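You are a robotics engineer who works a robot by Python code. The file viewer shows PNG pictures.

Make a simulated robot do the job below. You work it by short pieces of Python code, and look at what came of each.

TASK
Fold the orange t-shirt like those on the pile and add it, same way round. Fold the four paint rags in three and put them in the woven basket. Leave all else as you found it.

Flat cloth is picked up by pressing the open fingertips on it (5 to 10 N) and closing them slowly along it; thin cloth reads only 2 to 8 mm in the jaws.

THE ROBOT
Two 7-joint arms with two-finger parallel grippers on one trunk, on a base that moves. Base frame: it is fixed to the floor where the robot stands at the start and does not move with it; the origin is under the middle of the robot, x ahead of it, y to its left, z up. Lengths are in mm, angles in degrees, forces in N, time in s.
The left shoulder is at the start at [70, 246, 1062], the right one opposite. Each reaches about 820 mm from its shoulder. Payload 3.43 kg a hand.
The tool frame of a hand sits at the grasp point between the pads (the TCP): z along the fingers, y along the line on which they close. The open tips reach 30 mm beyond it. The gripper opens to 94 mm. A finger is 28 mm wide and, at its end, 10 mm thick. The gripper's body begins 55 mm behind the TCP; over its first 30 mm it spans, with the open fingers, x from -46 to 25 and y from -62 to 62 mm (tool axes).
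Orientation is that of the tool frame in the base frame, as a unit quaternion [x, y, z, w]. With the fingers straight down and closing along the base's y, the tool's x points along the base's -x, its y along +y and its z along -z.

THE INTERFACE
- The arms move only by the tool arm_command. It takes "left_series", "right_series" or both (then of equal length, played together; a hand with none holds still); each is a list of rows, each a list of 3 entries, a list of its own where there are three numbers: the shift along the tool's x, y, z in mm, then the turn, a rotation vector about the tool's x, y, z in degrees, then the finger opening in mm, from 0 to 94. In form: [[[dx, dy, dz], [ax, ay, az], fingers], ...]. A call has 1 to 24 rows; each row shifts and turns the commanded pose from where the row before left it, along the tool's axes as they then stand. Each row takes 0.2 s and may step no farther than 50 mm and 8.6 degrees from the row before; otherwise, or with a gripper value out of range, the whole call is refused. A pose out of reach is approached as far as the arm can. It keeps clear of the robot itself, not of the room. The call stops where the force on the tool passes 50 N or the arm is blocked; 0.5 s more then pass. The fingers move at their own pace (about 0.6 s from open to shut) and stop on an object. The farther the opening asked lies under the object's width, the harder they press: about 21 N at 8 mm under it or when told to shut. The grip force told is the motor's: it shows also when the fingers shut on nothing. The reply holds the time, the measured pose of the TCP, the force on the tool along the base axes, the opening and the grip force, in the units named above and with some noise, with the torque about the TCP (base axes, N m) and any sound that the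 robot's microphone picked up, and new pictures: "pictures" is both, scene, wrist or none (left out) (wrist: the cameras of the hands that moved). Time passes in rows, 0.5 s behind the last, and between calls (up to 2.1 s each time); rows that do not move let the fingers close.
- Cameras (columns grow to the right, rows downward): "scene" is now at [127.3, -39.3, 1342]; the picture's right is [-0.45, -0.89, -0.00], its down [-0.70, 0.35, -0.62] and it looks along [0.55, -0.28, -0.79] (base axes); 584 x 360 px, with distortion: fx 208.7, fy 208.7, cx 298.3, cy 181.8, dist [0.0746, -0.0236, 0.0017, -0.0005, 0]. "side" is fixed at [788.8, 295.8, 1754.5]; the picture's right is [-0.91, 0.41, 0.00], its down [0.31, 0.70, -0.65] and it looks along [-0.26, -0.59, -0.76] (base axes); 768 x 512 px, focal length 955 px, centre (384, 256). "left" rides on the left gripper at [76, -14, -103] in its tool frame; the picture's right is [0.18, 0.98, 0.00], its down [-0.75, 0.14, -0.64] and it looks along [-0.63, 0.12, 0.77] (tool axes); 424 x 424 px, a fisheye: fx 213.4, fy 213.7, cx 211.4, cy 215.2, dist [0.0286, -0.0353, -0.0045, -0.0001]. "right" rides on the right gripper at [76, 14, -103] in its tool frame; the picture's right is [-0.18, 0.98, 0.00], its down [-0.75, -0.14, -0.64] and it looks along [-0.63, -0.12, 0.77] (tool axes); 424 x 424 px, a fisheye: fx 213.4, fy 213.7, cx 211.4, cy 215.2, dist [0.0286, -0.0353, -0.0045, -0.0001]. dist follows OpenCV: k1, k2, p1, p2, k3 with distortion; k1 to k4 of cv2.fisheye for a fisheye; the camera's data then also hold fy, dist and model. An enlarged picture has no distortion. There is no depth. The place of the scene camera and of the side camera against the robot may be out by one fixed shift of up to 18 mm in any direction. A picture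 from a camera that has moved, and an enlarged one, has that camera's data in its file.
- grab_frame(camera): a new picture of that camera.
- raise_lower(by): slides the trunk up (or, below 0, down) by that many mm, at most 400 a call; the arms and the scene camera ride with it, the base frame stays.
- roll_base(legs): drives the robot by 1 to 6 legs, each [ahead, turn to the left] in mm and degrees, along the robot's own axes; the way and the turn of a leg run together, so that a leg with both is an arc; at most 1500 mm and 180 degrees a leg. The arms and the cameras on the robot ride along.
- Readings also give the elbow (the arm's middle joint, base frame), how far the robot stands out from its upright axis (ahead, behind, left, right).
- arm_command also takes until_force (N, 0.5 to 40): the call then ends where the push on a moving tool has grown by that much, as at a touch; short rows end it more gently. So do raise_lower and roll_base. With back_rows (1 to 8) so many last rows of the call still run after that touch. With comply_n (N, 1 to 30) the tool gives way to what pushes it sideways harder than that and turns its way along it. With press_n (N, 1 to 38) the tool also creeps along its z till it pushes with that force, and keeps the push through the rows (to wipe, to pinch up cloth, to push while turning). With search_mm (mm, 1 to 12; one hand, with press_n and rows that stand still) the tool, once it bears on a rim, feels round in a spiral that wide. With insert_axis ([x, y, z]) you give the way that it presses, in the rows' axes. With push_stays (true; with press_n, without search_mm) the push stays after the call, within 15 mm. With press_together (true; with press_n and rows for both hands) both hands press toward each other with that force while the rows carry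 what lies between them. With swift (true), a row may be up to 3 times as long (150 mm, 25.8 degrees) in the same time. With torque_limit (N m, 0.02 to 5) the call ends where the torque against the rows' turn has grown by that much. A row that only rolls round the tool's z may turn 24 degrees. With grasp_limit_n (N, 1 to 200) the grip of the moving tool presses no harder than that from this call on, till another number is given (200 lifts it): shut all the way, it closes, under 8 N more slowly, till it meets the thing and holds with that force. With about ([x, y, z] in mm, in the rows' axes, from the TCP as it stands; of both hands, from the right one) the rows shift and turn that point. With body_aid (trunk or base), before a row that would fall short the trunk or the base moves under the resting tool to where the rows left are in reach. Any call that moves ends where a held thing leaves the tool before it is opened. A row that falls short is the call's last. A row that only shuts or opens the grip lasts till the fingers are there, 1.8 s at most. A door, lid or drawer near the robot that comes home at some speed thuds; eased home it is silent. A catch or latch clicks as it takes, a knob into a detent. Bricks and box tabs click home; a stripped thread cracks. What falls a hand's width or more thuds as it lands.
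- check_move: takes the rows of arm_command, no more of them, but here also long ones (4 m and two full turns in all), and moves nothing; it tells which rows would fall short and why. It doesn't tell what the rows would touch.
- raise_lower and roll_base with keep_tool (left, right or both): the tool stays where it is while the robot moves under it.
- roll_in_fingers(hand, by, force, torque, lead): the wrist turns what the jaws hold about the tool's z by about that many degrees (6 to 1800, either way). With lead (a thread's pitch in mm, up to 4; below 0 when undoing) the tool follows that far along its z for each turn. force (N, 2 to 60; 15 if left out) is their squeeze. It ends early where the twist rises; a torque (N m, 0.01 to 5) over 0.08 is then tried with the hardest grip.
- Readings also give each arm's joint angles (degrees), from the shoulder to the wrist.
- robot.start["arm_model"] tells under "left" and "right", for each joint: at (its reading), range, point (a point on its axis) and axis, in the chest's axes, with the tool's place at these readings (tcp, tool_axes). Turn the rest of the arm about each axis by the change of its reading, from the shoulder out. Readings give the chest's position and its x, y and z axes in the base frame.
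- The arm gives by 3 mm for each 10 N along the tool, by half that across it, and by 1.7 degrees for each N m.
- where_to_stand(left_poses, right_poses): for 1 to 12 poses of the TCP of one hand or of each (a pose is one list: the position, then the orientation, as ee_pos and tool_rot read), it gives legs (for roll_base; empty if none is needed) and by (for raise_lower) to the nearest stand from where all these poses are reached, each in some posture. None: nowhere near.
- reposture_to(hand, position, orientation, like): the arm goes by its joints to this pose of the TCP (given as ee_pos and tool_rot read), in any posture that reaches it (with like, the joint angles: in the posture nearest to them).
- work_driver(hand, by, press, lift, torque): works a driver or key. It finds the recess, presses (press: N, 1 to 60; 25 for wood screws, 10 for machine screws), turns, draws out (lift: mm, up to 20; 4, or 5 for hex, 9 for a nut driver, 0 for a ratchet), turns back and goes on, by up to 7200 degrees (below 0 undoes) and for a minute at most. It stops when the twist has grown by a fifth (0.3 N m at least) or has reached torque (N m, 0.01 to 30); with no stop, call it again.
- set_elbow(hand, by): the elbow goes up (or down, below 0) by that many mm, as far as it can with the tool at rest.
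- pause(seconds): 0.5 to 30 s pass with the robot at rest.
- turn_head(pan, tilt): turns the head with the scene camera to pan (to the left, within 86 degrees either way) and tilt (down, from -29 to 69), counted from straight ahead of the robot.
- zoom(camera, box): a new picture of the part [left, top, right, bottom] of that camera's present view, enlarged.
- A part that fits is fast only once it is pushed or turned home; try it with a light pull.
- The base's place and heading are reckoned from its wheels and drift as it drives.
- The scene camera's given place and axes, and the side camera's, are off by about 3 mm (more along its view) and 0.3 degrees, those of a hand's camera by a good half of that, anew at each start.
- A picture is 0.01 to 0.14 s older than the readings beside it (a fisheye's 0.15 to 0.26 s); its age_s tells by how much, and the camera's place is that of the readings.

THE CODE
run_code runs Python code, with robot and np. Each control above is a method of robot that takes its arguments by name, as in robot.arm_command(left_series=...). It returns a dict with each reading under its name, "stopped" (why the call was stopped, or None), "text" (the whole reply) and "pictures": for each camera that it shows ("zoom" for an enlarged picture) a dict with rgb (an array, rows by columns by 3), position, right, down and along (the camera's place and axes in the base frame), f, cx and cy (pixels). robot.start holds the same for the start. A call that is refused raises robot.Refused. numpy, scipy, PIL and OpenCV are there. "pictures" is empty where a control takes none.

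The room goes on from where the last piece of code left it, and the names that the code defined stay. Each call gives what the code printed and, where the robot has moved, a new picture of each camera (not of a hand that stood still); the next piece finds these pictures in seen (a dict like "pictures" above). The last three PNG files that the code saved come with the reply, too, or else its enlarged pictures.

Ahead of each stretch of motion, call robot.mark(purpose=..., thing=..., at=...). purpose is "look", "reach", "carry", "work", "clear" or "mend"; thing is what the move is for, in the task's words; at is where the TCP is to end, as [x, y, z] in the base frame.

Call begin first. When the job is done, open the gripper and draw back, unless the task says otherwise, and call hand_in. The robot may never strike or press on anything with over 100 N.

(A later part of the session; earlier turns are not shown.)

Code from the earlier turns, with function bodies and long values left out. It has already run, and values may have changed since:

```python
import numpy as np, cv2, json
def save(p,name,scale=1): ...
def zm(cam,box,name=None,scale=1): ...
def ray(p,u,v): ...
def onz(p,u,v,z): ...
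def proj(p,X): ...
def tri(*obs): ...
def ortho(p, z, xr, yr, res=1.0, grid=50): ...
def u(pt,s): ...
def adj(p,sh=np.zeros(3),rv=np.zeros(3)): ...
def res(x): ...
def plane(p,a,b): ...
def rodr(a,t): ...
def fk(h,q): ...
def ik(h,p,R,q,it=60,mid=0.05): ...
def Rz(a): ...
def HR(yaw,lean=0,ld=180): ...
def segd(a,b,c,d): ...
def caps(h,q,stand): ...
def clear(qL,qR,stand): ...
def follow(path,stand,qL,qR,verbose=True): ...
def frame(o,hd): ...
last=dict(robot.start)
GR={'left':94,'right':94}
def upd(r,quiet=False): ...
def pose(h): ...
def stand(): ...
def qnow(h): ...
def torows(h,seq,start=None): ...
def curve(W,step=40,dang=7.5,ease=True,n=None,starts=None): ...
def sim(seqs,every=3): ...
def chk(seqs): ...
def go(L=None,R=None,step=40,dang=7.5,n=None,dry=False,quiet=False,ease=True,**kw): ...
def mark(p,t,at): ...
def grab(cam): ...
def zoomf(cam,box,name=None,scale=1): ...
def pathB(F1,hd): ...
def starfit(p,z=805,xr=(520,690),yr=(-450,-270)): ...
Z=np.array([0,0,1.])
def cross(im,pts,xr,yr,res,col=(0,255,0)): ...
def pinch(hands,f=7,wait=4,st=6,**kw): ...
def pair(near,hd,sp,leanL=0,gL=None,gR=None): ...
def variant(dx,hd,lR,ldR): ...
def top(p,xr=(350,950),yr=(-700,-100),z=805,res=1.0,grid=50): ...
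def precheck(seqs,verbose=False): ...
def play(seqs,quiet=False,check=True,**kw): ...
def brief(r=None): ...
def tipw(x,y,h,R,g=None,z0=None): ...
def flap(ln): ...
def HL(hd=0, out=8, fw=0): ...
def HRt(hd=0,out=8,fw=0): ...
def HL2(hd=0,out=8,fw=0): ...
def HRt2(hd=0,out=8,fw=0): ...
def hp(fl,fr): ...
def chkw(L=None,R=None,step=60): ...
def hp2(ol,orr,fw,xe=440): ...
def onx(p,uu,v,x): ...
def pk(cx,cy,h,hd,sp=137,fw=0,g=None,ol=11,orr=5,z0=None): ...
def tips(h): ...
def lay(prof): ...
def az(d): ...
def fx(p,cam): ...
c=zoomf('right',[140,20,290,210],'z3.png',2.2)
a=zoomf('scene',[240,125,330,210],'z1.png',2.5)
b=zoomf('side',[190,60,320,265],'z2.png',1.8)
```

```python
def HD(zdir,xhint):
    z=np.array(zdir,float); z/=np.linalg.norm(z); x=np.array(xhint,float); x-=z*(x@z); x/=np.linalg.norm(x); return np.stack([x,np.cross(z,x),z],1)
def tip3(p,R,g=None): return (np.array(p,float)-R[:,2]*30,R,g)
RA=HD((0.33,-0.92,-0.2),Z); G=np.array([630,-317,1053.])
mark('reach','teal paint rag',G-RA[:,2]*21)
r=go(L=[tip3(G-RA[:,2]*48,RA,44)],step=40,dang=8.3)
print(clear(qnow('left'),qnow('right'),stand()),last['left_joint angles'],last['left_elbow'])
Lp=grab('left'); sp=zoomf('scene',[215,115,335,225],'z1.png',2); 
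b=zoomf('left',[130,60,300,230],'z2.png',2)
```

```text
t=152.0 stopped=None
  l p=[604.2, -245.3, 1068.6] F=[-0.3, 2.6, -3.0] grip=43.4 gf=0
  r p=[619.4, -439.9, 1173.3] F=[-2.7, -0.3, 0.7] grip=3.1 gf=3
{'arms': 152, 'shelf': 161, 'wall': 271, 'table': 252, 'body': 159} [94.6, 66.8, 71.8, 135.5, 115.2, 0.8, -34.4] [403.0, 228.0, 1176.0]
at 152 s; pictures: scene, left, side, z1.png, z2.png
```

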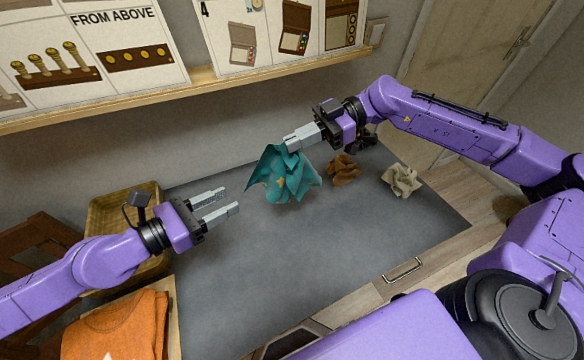

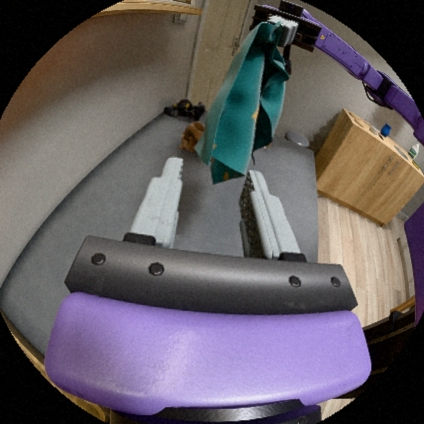

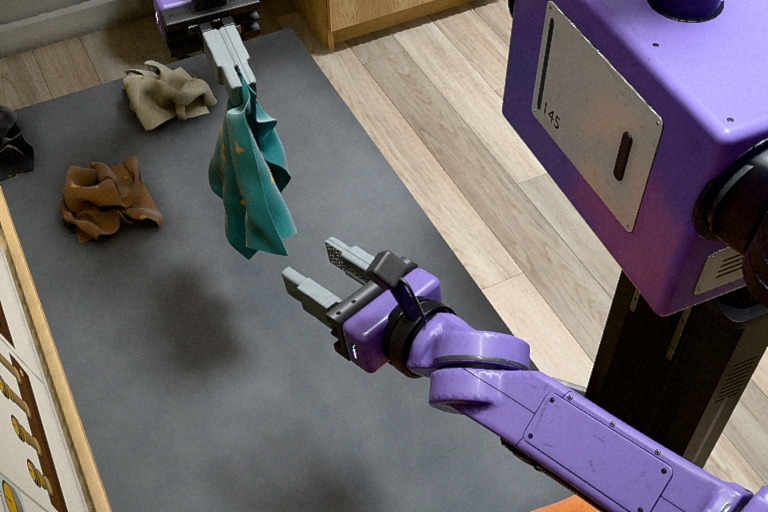

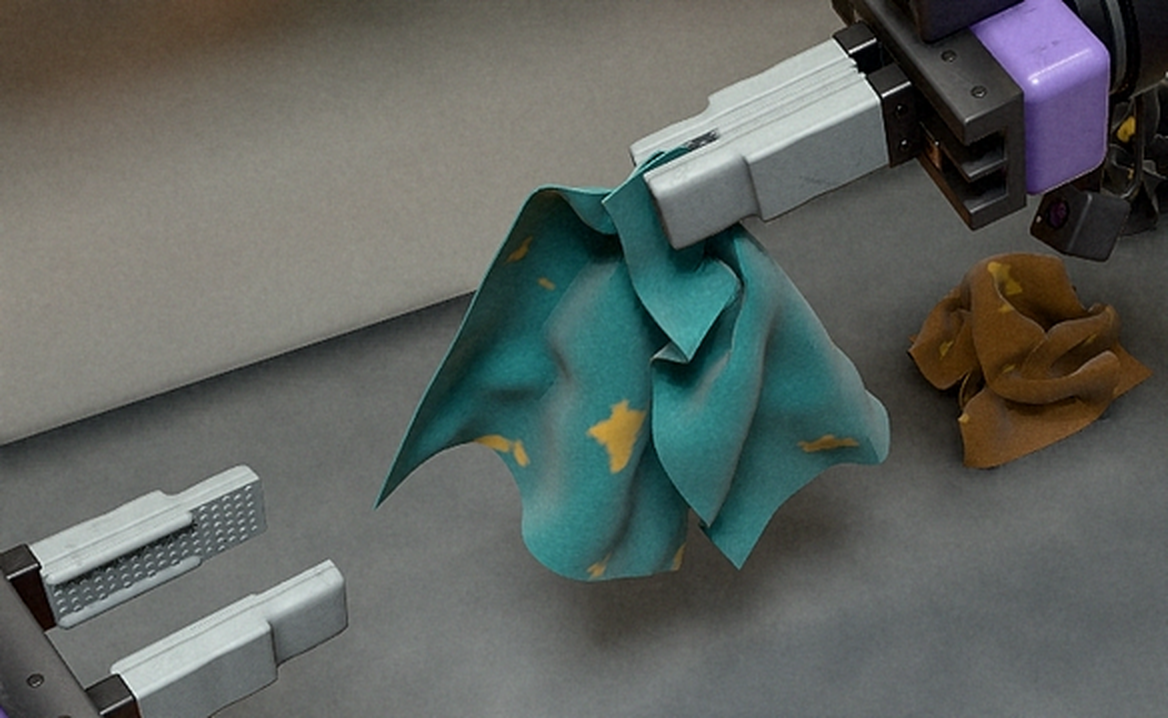

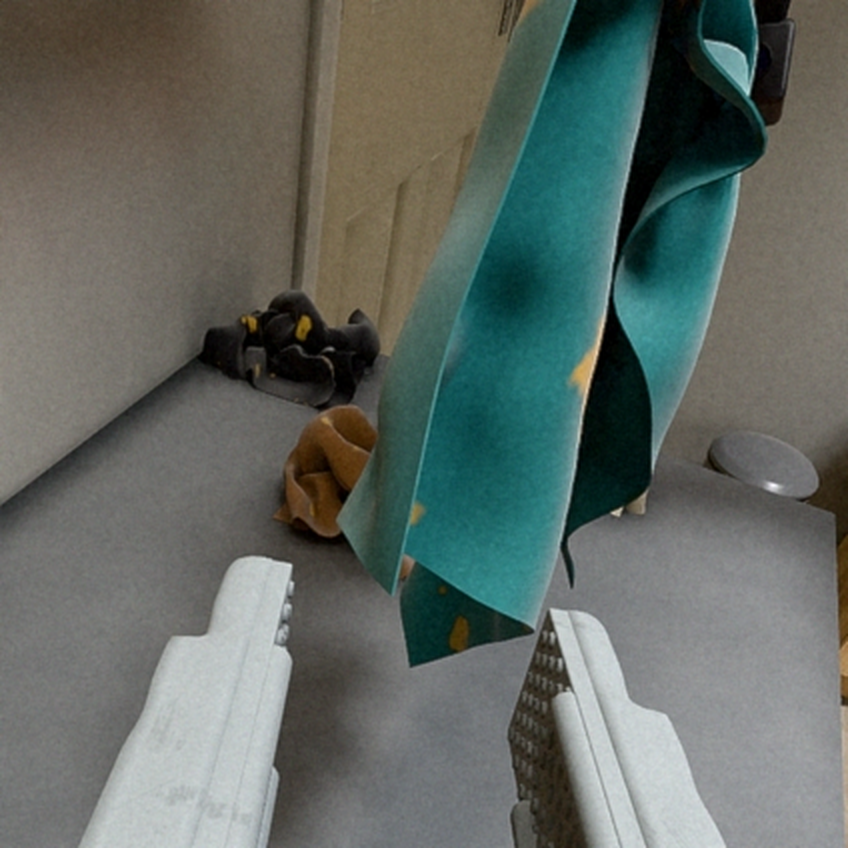

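```python
A,e=tri((b,*u((393,594),2)),(sp,*u((375,509),2))); print(A,e)
G=A+np.array([0.33,-0.80,0.50])*17
r=go(L=[tip3(G+RA[:,2]*9,RA,40)],step=20,quiet=True,pictures='none')
def shut(hands,n=2,**kw):
    r=robot.arm_command(**{h+'_series':[[[0,0,0],[0,0,0],0]]*n for h in hands},**kw)
    for h in hands: GR[h]=0
    return upd(r)
shut(['left'],1)
sp=zoomf('scene',[215,115,335,225],'z1.png',2); b=zoomf('left',[130,60,300,230],'z2.png',2)
```

```text
[ 625.  -301.8 1049.7] [0.5, 0.5]
t=154.1 stopped=None
  l p=[624.0, -295.8, 1062.2] F=[-0.3, 2.9, -2.2] grip=1.9 gf=21
  r p=[619.4, -439.9, 1173.3] F=[-2.8, -0.2, 0.1] grip=3.1 gf=4
at 154 s; pictures: scene, left, side, z1.png, z2.png
```

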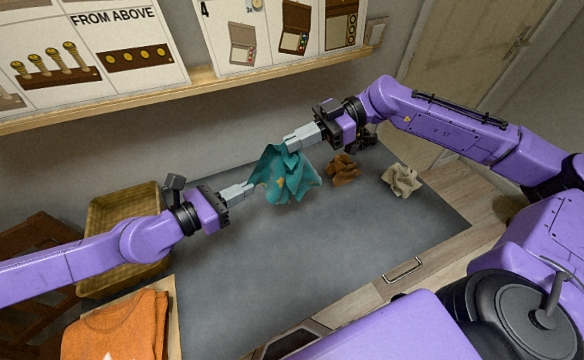

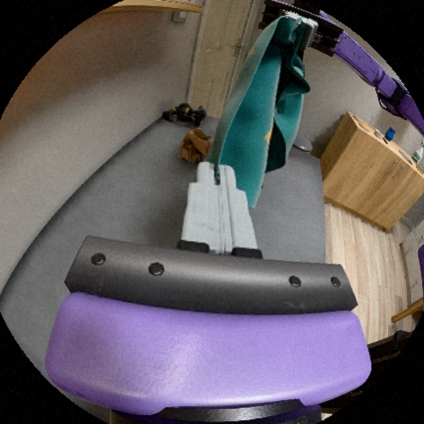

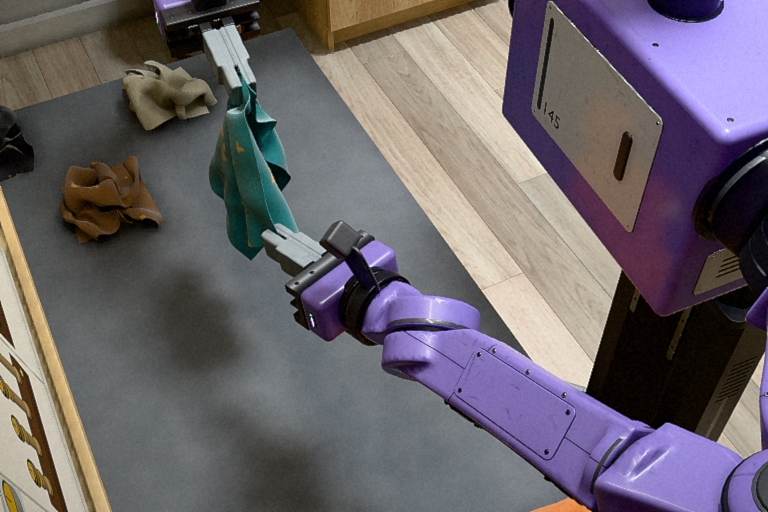

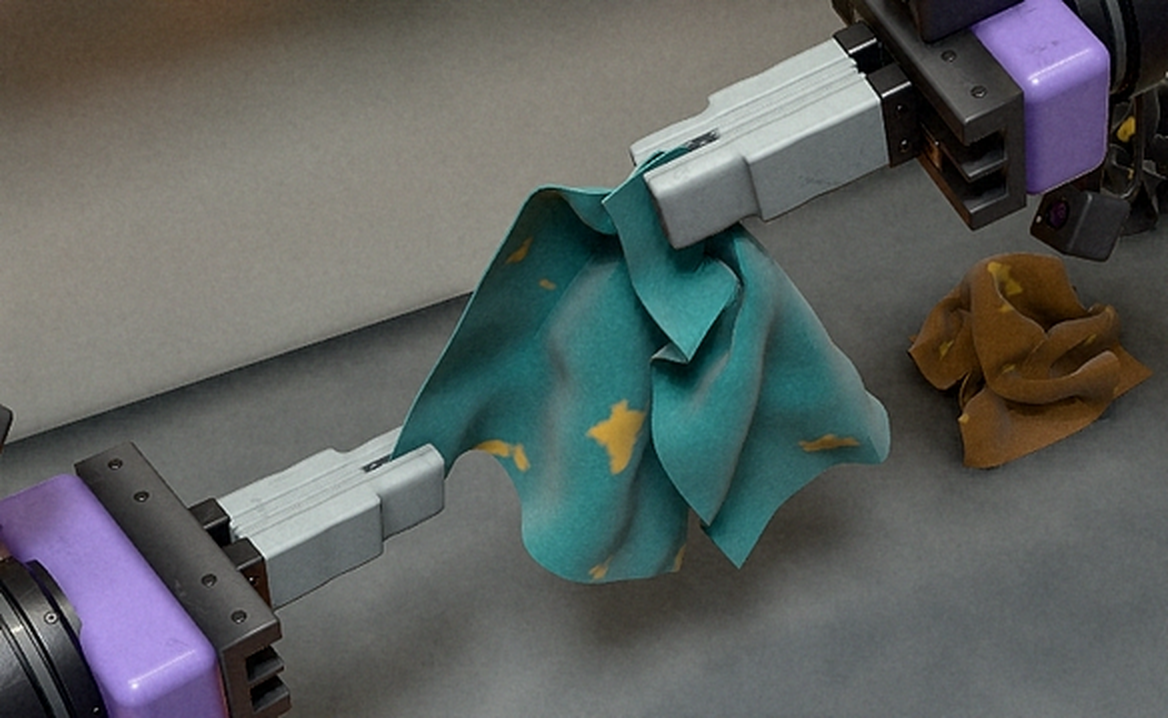

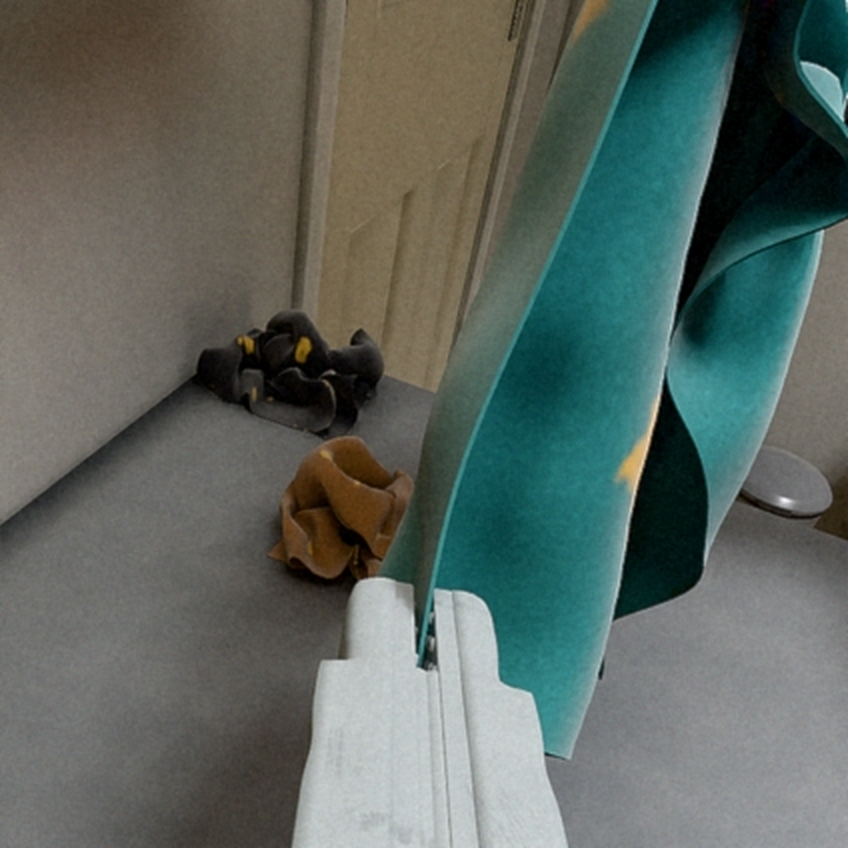

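```python
mark('work','teal paint rag',(620,-225,1190))
r=go(L=[tip3((625,-275,1110),HR(95,62,97)),tip3((620,-243,1175),HR(90,45,90))],step=34,quiet=True,pictures='none')
sp=zoomf('scene',[180,90,360,270],'z1.png',2)
pr,Rr=pose('right')
r=go(R=[(pr,Rr,30),(pr+[0,-30,0],Rr,46),(pr+[0,-70,-40],Rr,46)],step=30)
a=zoomf('scene',[180,110,360,290],'z2.png',2); b=zoomf('side',[200,80,520,420],'z3.png',1.5)
```

```text
t=158.6 stopped=None
  l p=[619.8, -221.1, 1195.8] F=[-0.7, 0.7, -1.7] grip=1.9 gf=21
  r p=[619.6, -509.4, 1133.7] F=[-3.0, -1.0, 0.8] grip=45.0 gf=0
at 159 s; pictures: scene, right, left, side, z1.png, z2.png, z3.png
```

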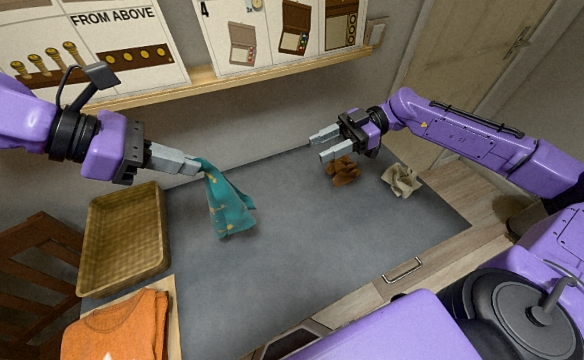

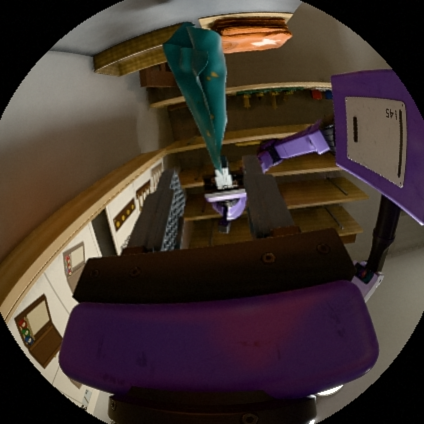

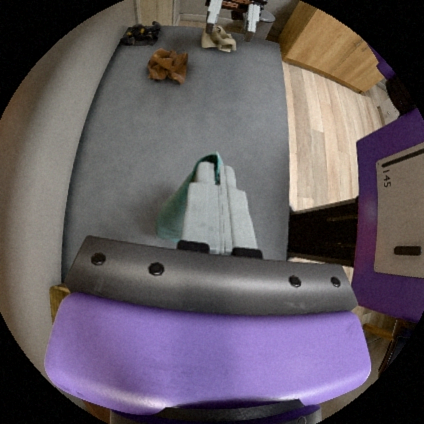

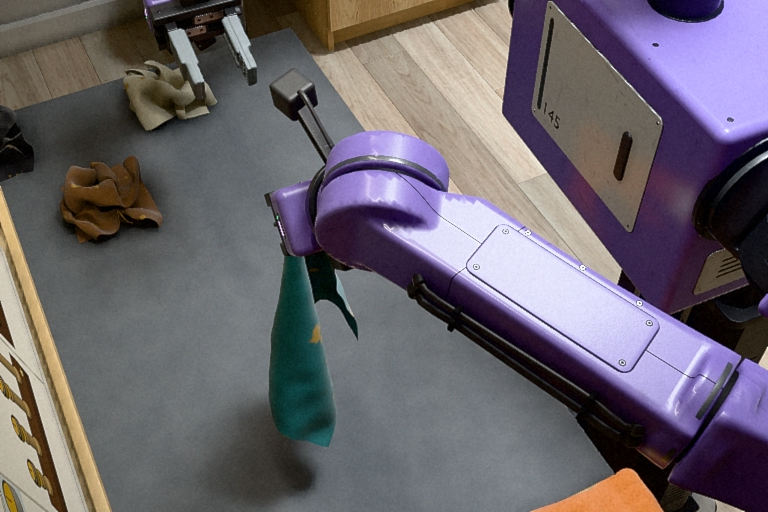

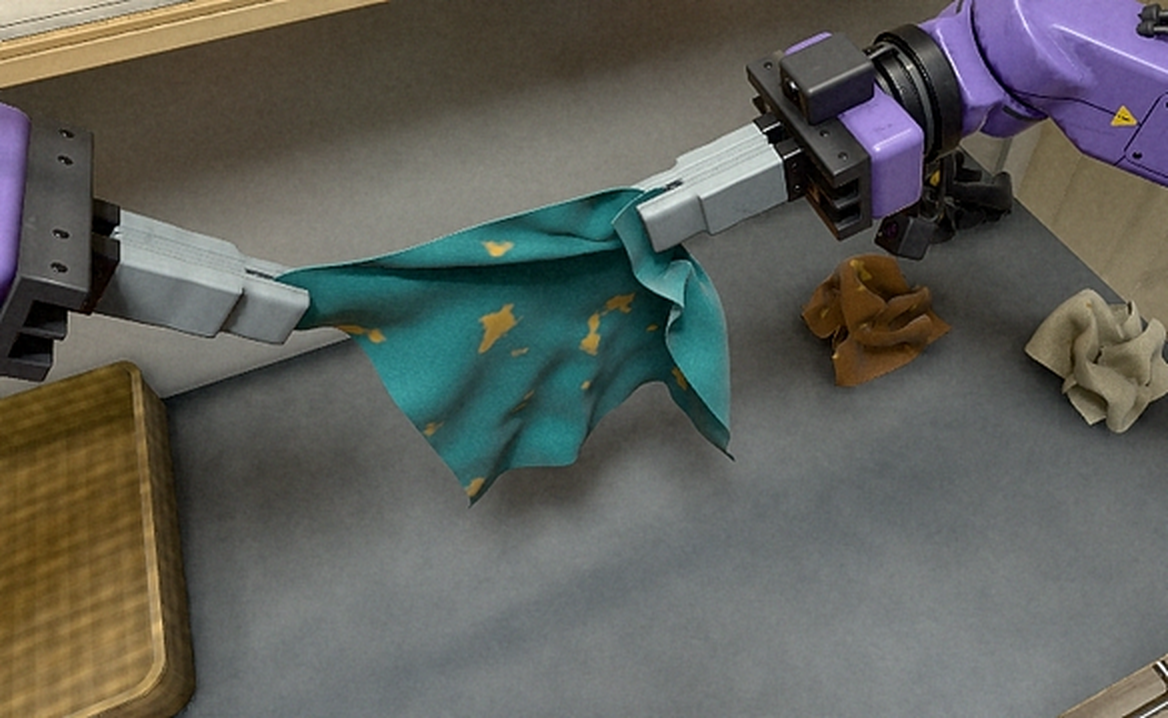

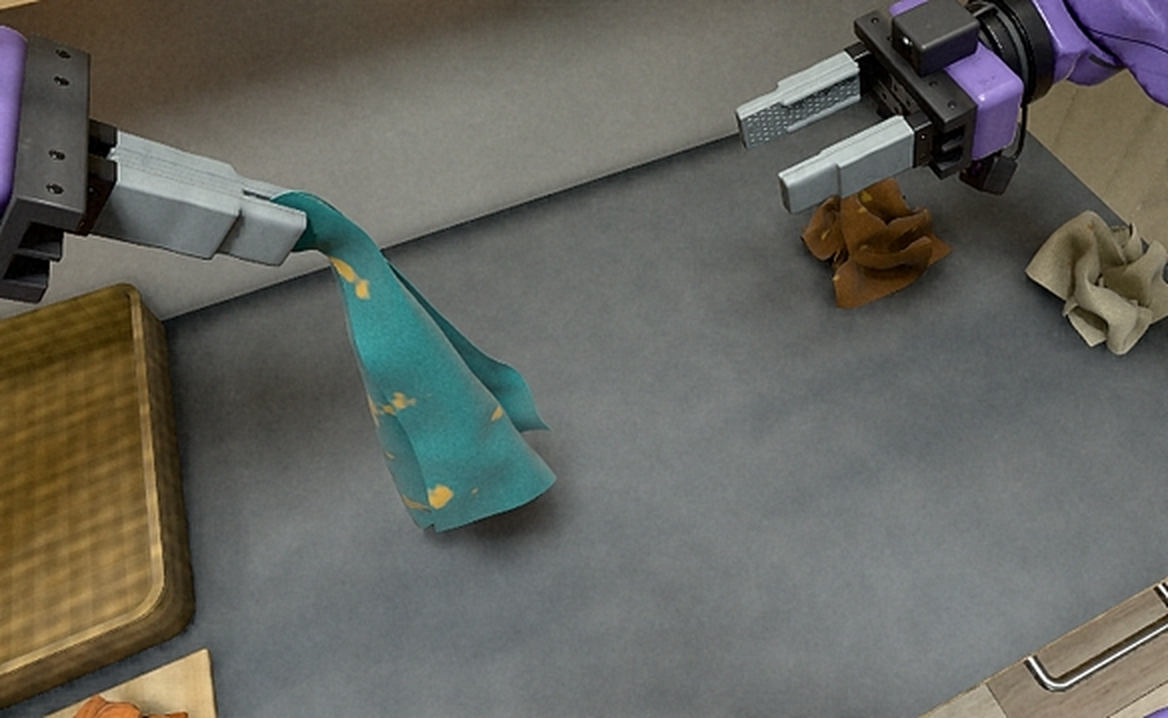

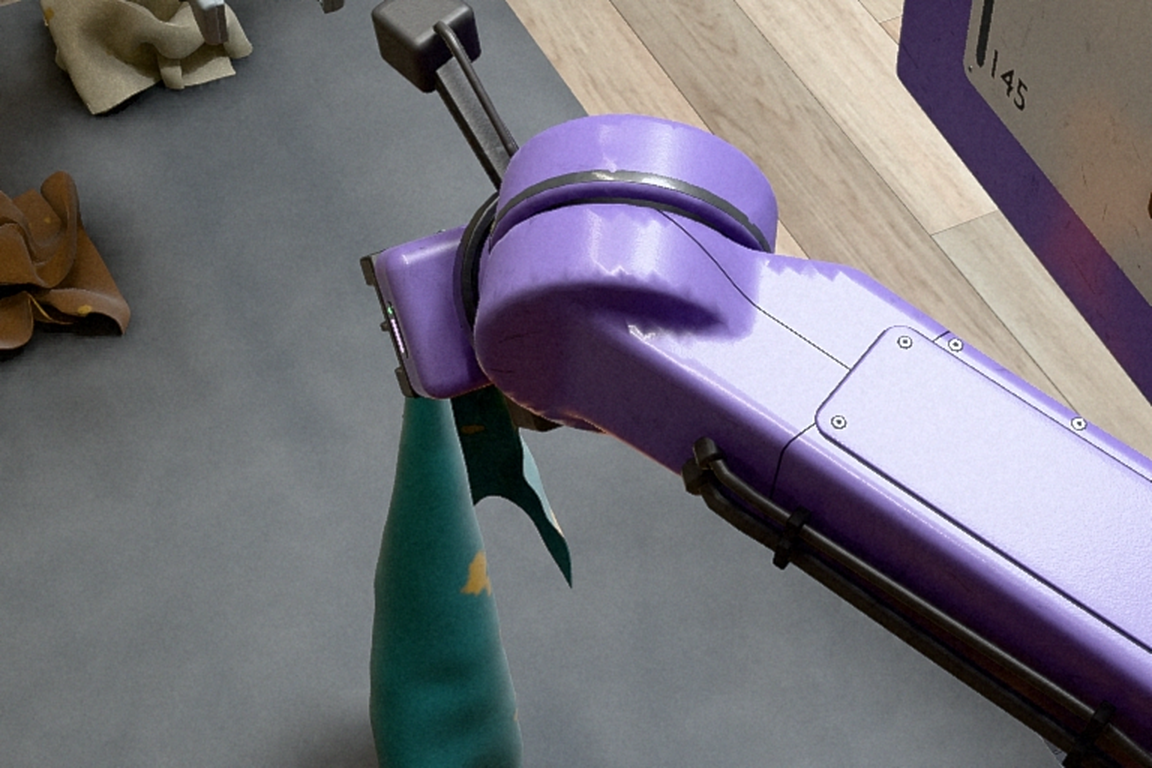

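```python
r=upd(robot.pause(seconds=1.0),True)
a=zoomf('scene',[185,150,285,250],'z1.png',2); b=zoomf('side',[230,240,400,460],'z2.png',1.6); c=zoomf('right',[135,5,255,185],'z3.png',2.2)
```

```text
at 164 s; pictures: scene, side, z1.png, z2.png, z3.png
```

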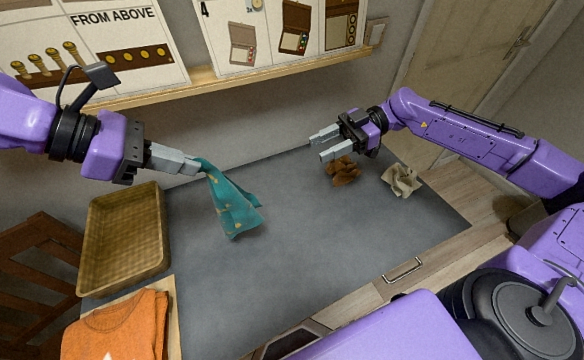

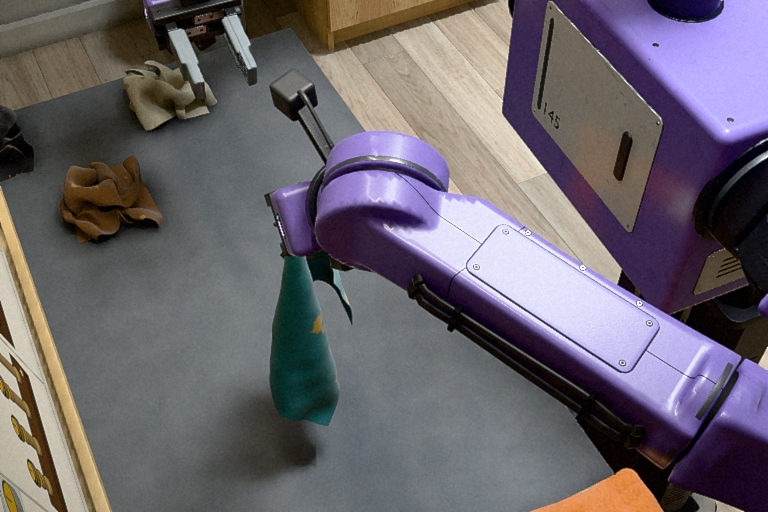

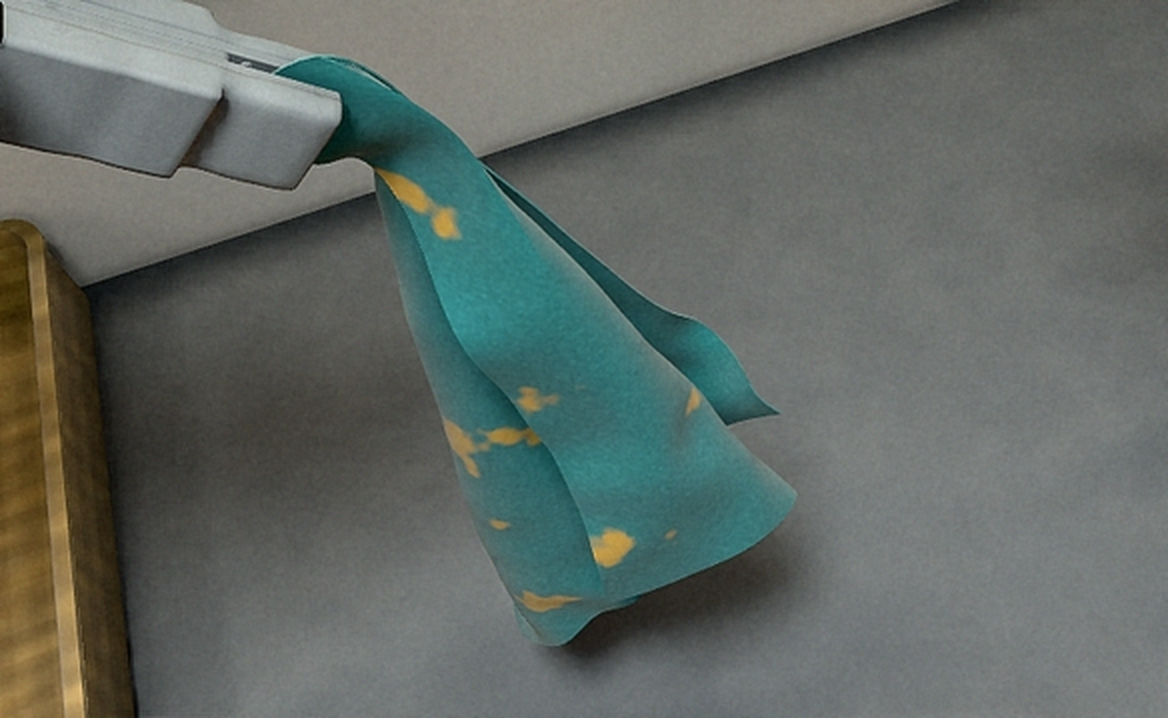

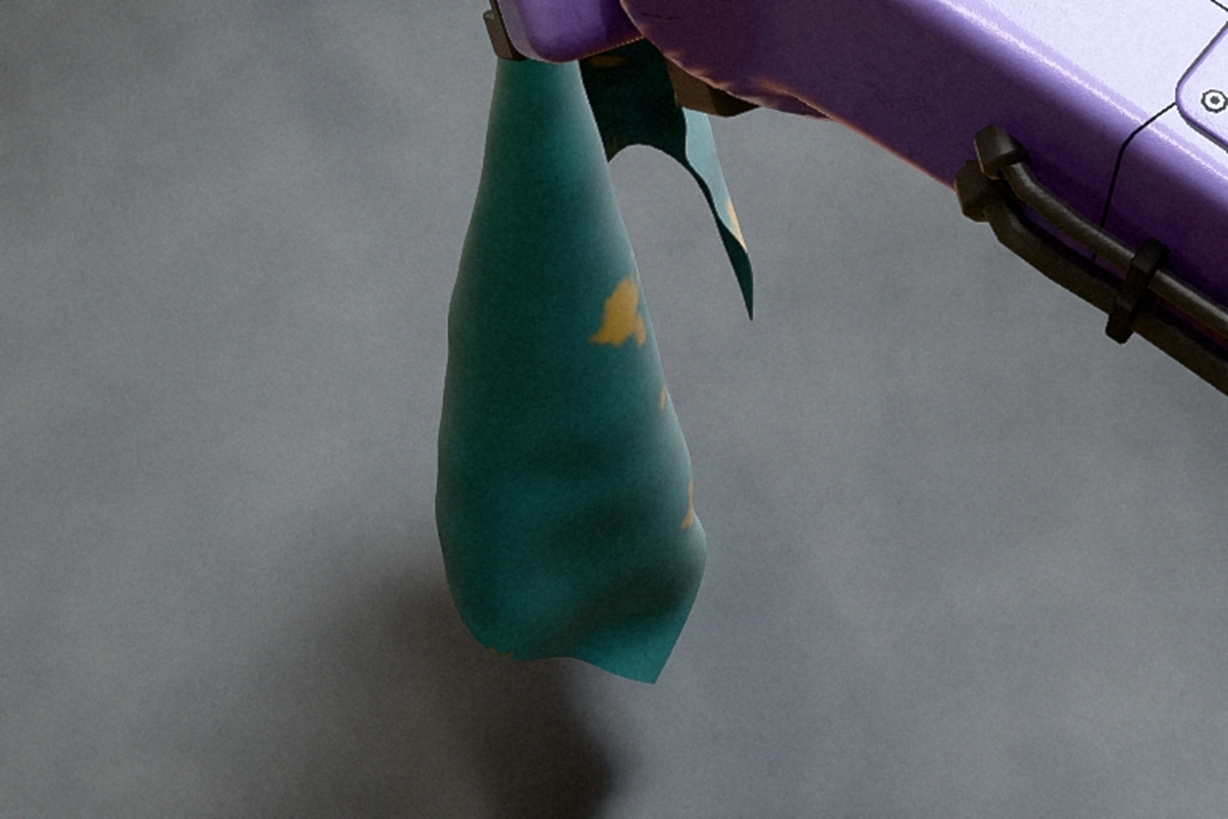

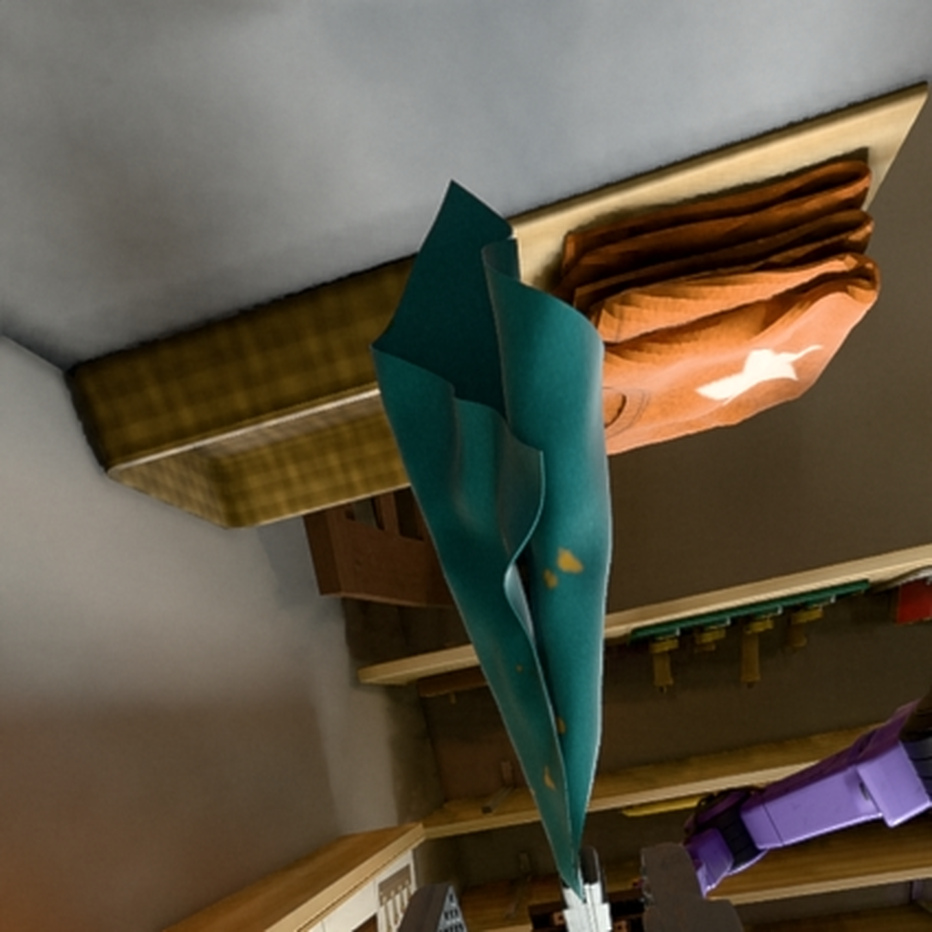

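```python
print('O',tri((a,*u((779,413),2)),(c,*u((541,451),2.2))),tri((a,*u((779,413),2)),(b,*u((752,320),1.6))))
print('low',tri((c,*u((452,181),2.2)),(b,*u((654,683),1.6))))
print('C',tri((c,*u((514,237),2.2)),(a,*u((606,598),2))))
a=zoomf('scene',[185,150,285,250],'z1.png',2); b=zoomf('side',[230,240,400,460],'z2.png',1.6); c=zoomf('right',[135,5,255,185],'z3.png',2.2)
```

```text
O (array([ 605.2, -336. ,  997.2]), [2.1, 2.1]) (array([ 593.7, -305.7,  960.2]), [41.8, 41.8])
low (array([ 628.4, -218.6,  869.2]), [1.2, 1.2])
C (array([ 605.6, -254.2,  907. ]), [0.3, 0.3])
at 164 s; pictures: z1.png, z2.png, z3.png
```

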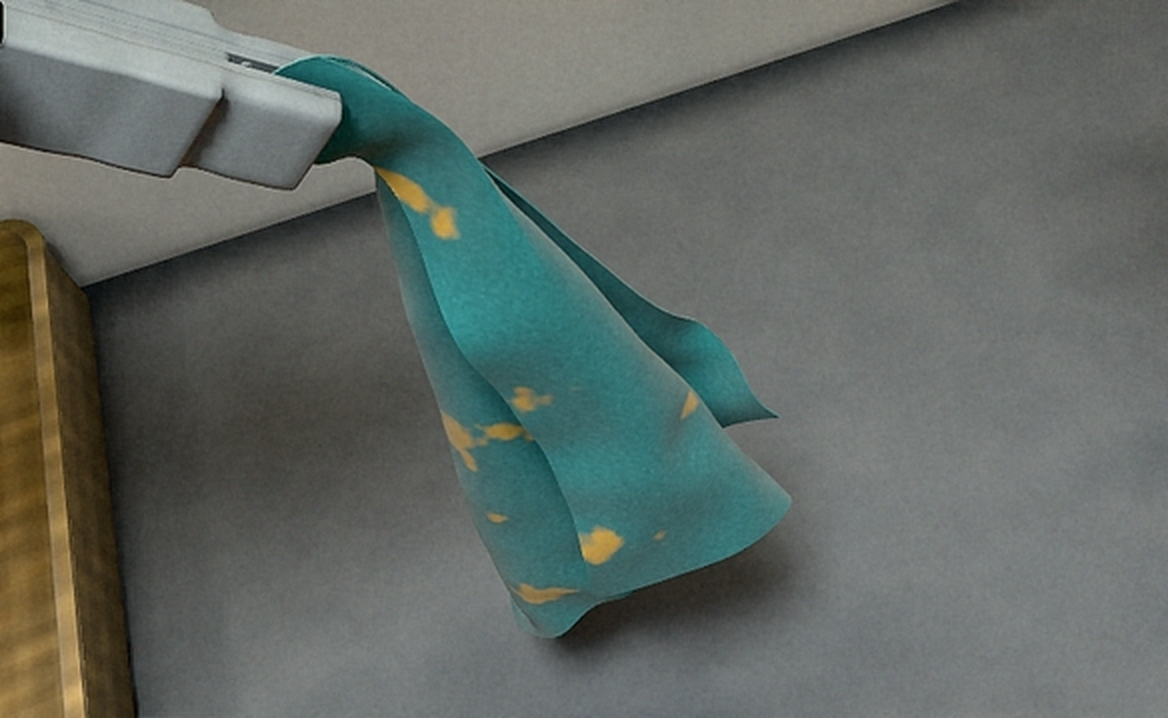

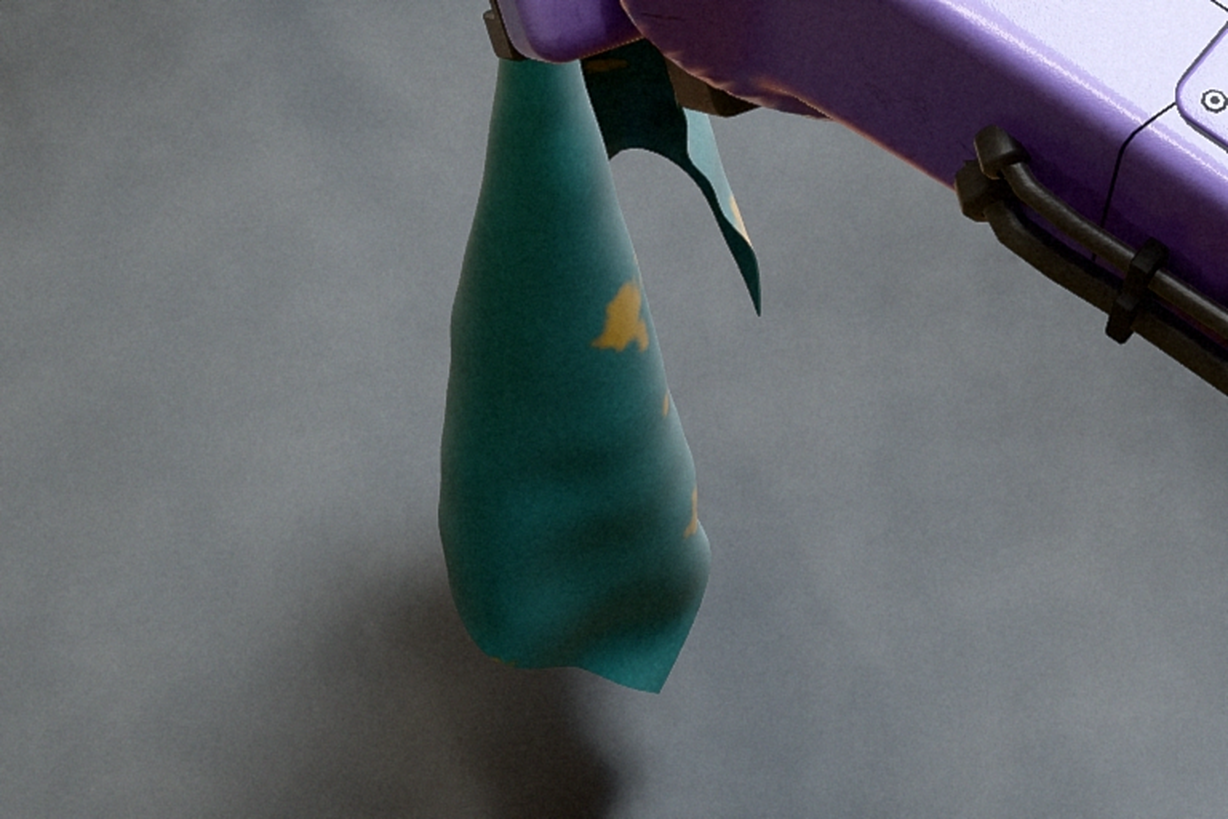

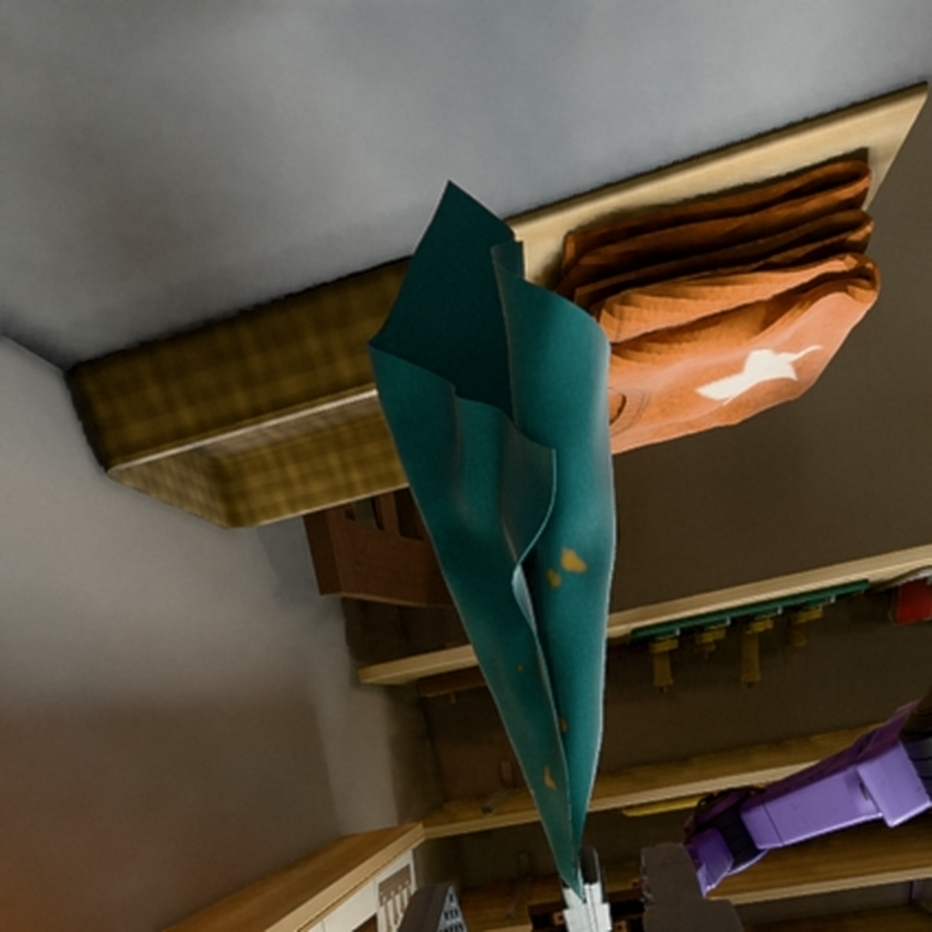

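```python
RO=HD((0.36,0.91,-0.2),-Z); G=np.array([608.5,-324.5,1006.])
mark('reach','teal paint rag',G-RO[:,2]*21)
r=go(R=[tip3(G-RO[:,2]*45,RO,44)],step=40,dang=8.3)
a=zoomf('scene',[205,160,305,250],'z1.png',2); c=zoomf('right',[130,50,290,210],'z3.png',2.2)
```

```text
t=166.0 stopped=None
  l p=[619.7, -221.0, 1195.8] F=[-0.5, 1.3, -1.7] grip=1.9 gf=22
  r p=[580.6, -393.7, 1020.2] F=[-2.5, 0.2, 0.4] grip=45.0 gf=0
at 166 s; pictures: scene, right, side, z1.png, z3.png
```

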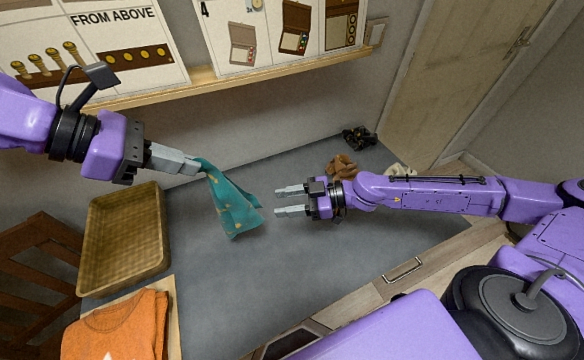

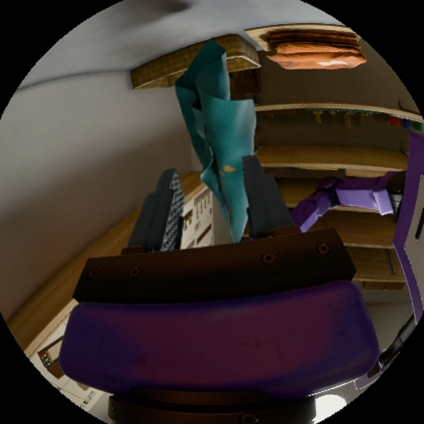

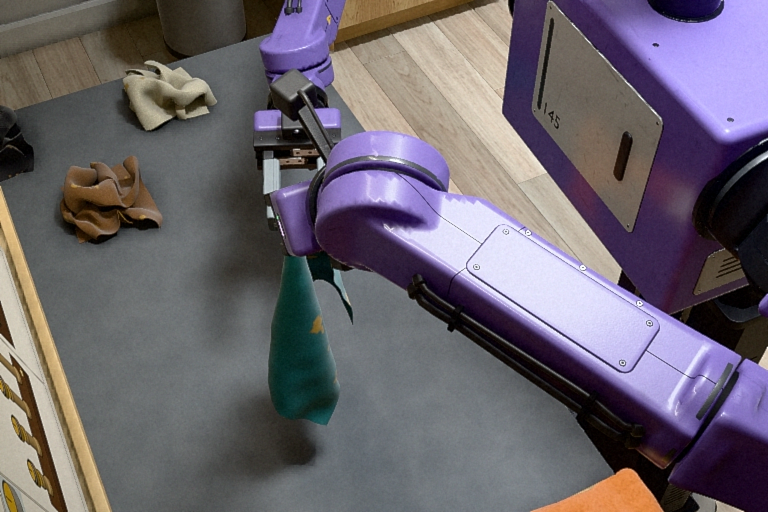

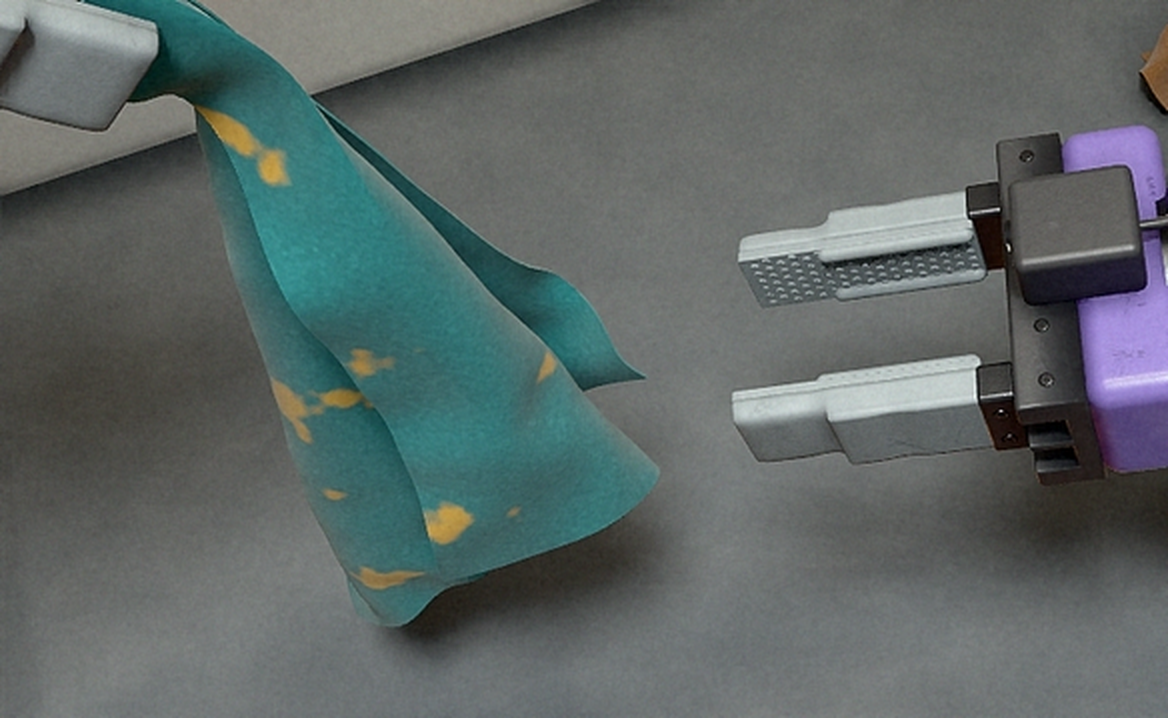

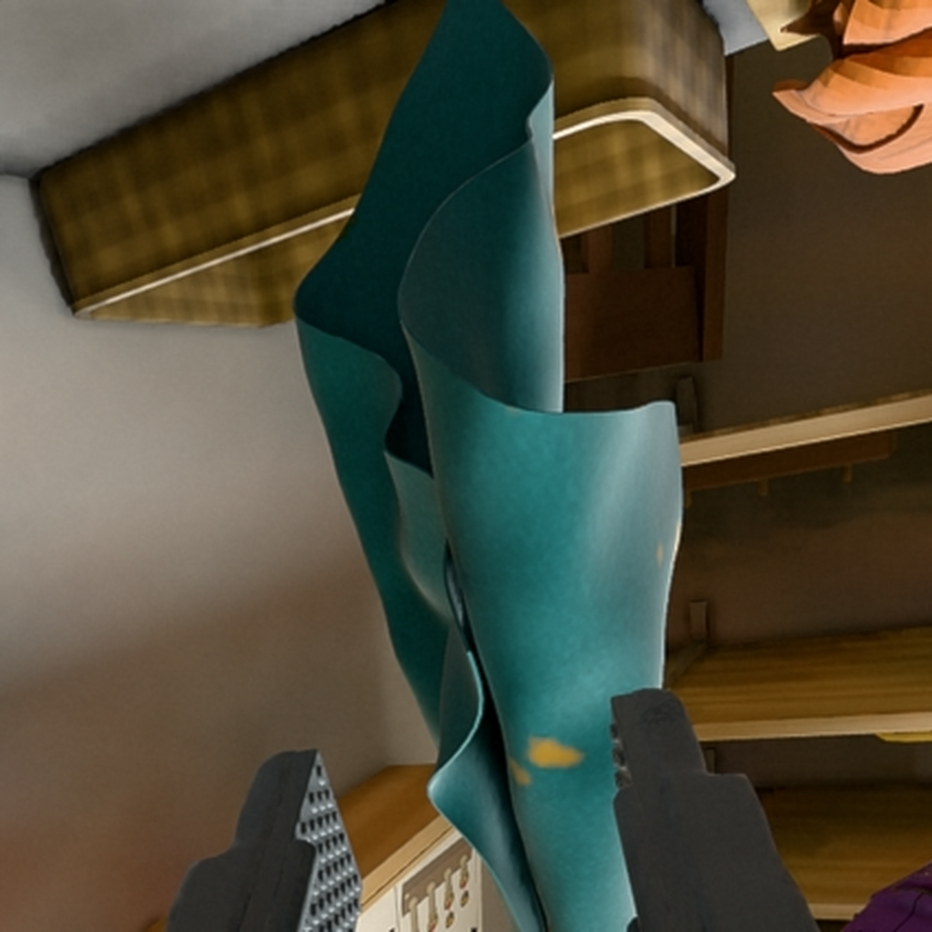

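```python
O,e=tri((c,*u((468,652),2.2)),(a,*u((646,378),2))); print(O,e, tri((c,*u((431,792),2.2)),(a,*u((552,272),2))))
G=O+np.array([0.33,0.76,0.56])*15
r=go(R=[tip3(G+RO[:,2]*8,RO,32)],step=20,quiet=True,pictures='none')
shut(['right'],1)
a=zoomf('scene',[205,160,305,250],'z1.png',2); c=zoomf('right',[130,50,290,210],'z3.png',2.2)
```

```text
[ 602.8 -336.6  996. ] [0.6, 0.6] (array([ 628.2, -318.4, 1030.3]), [1.6, 1.6])
t=168.0 stopped=None
  l p=[619.8, -221.0, 1195.7] F=[-0.5, 1.2, -1.6] grip=1.9 gf=21
  r p=[600.9, -345.5, 1008.8] F=[-2.5, -0.3, 0.1] grip=1.9 gf=21
at 169 s; pictures: scene, right, side, z1.png, z3.png
```

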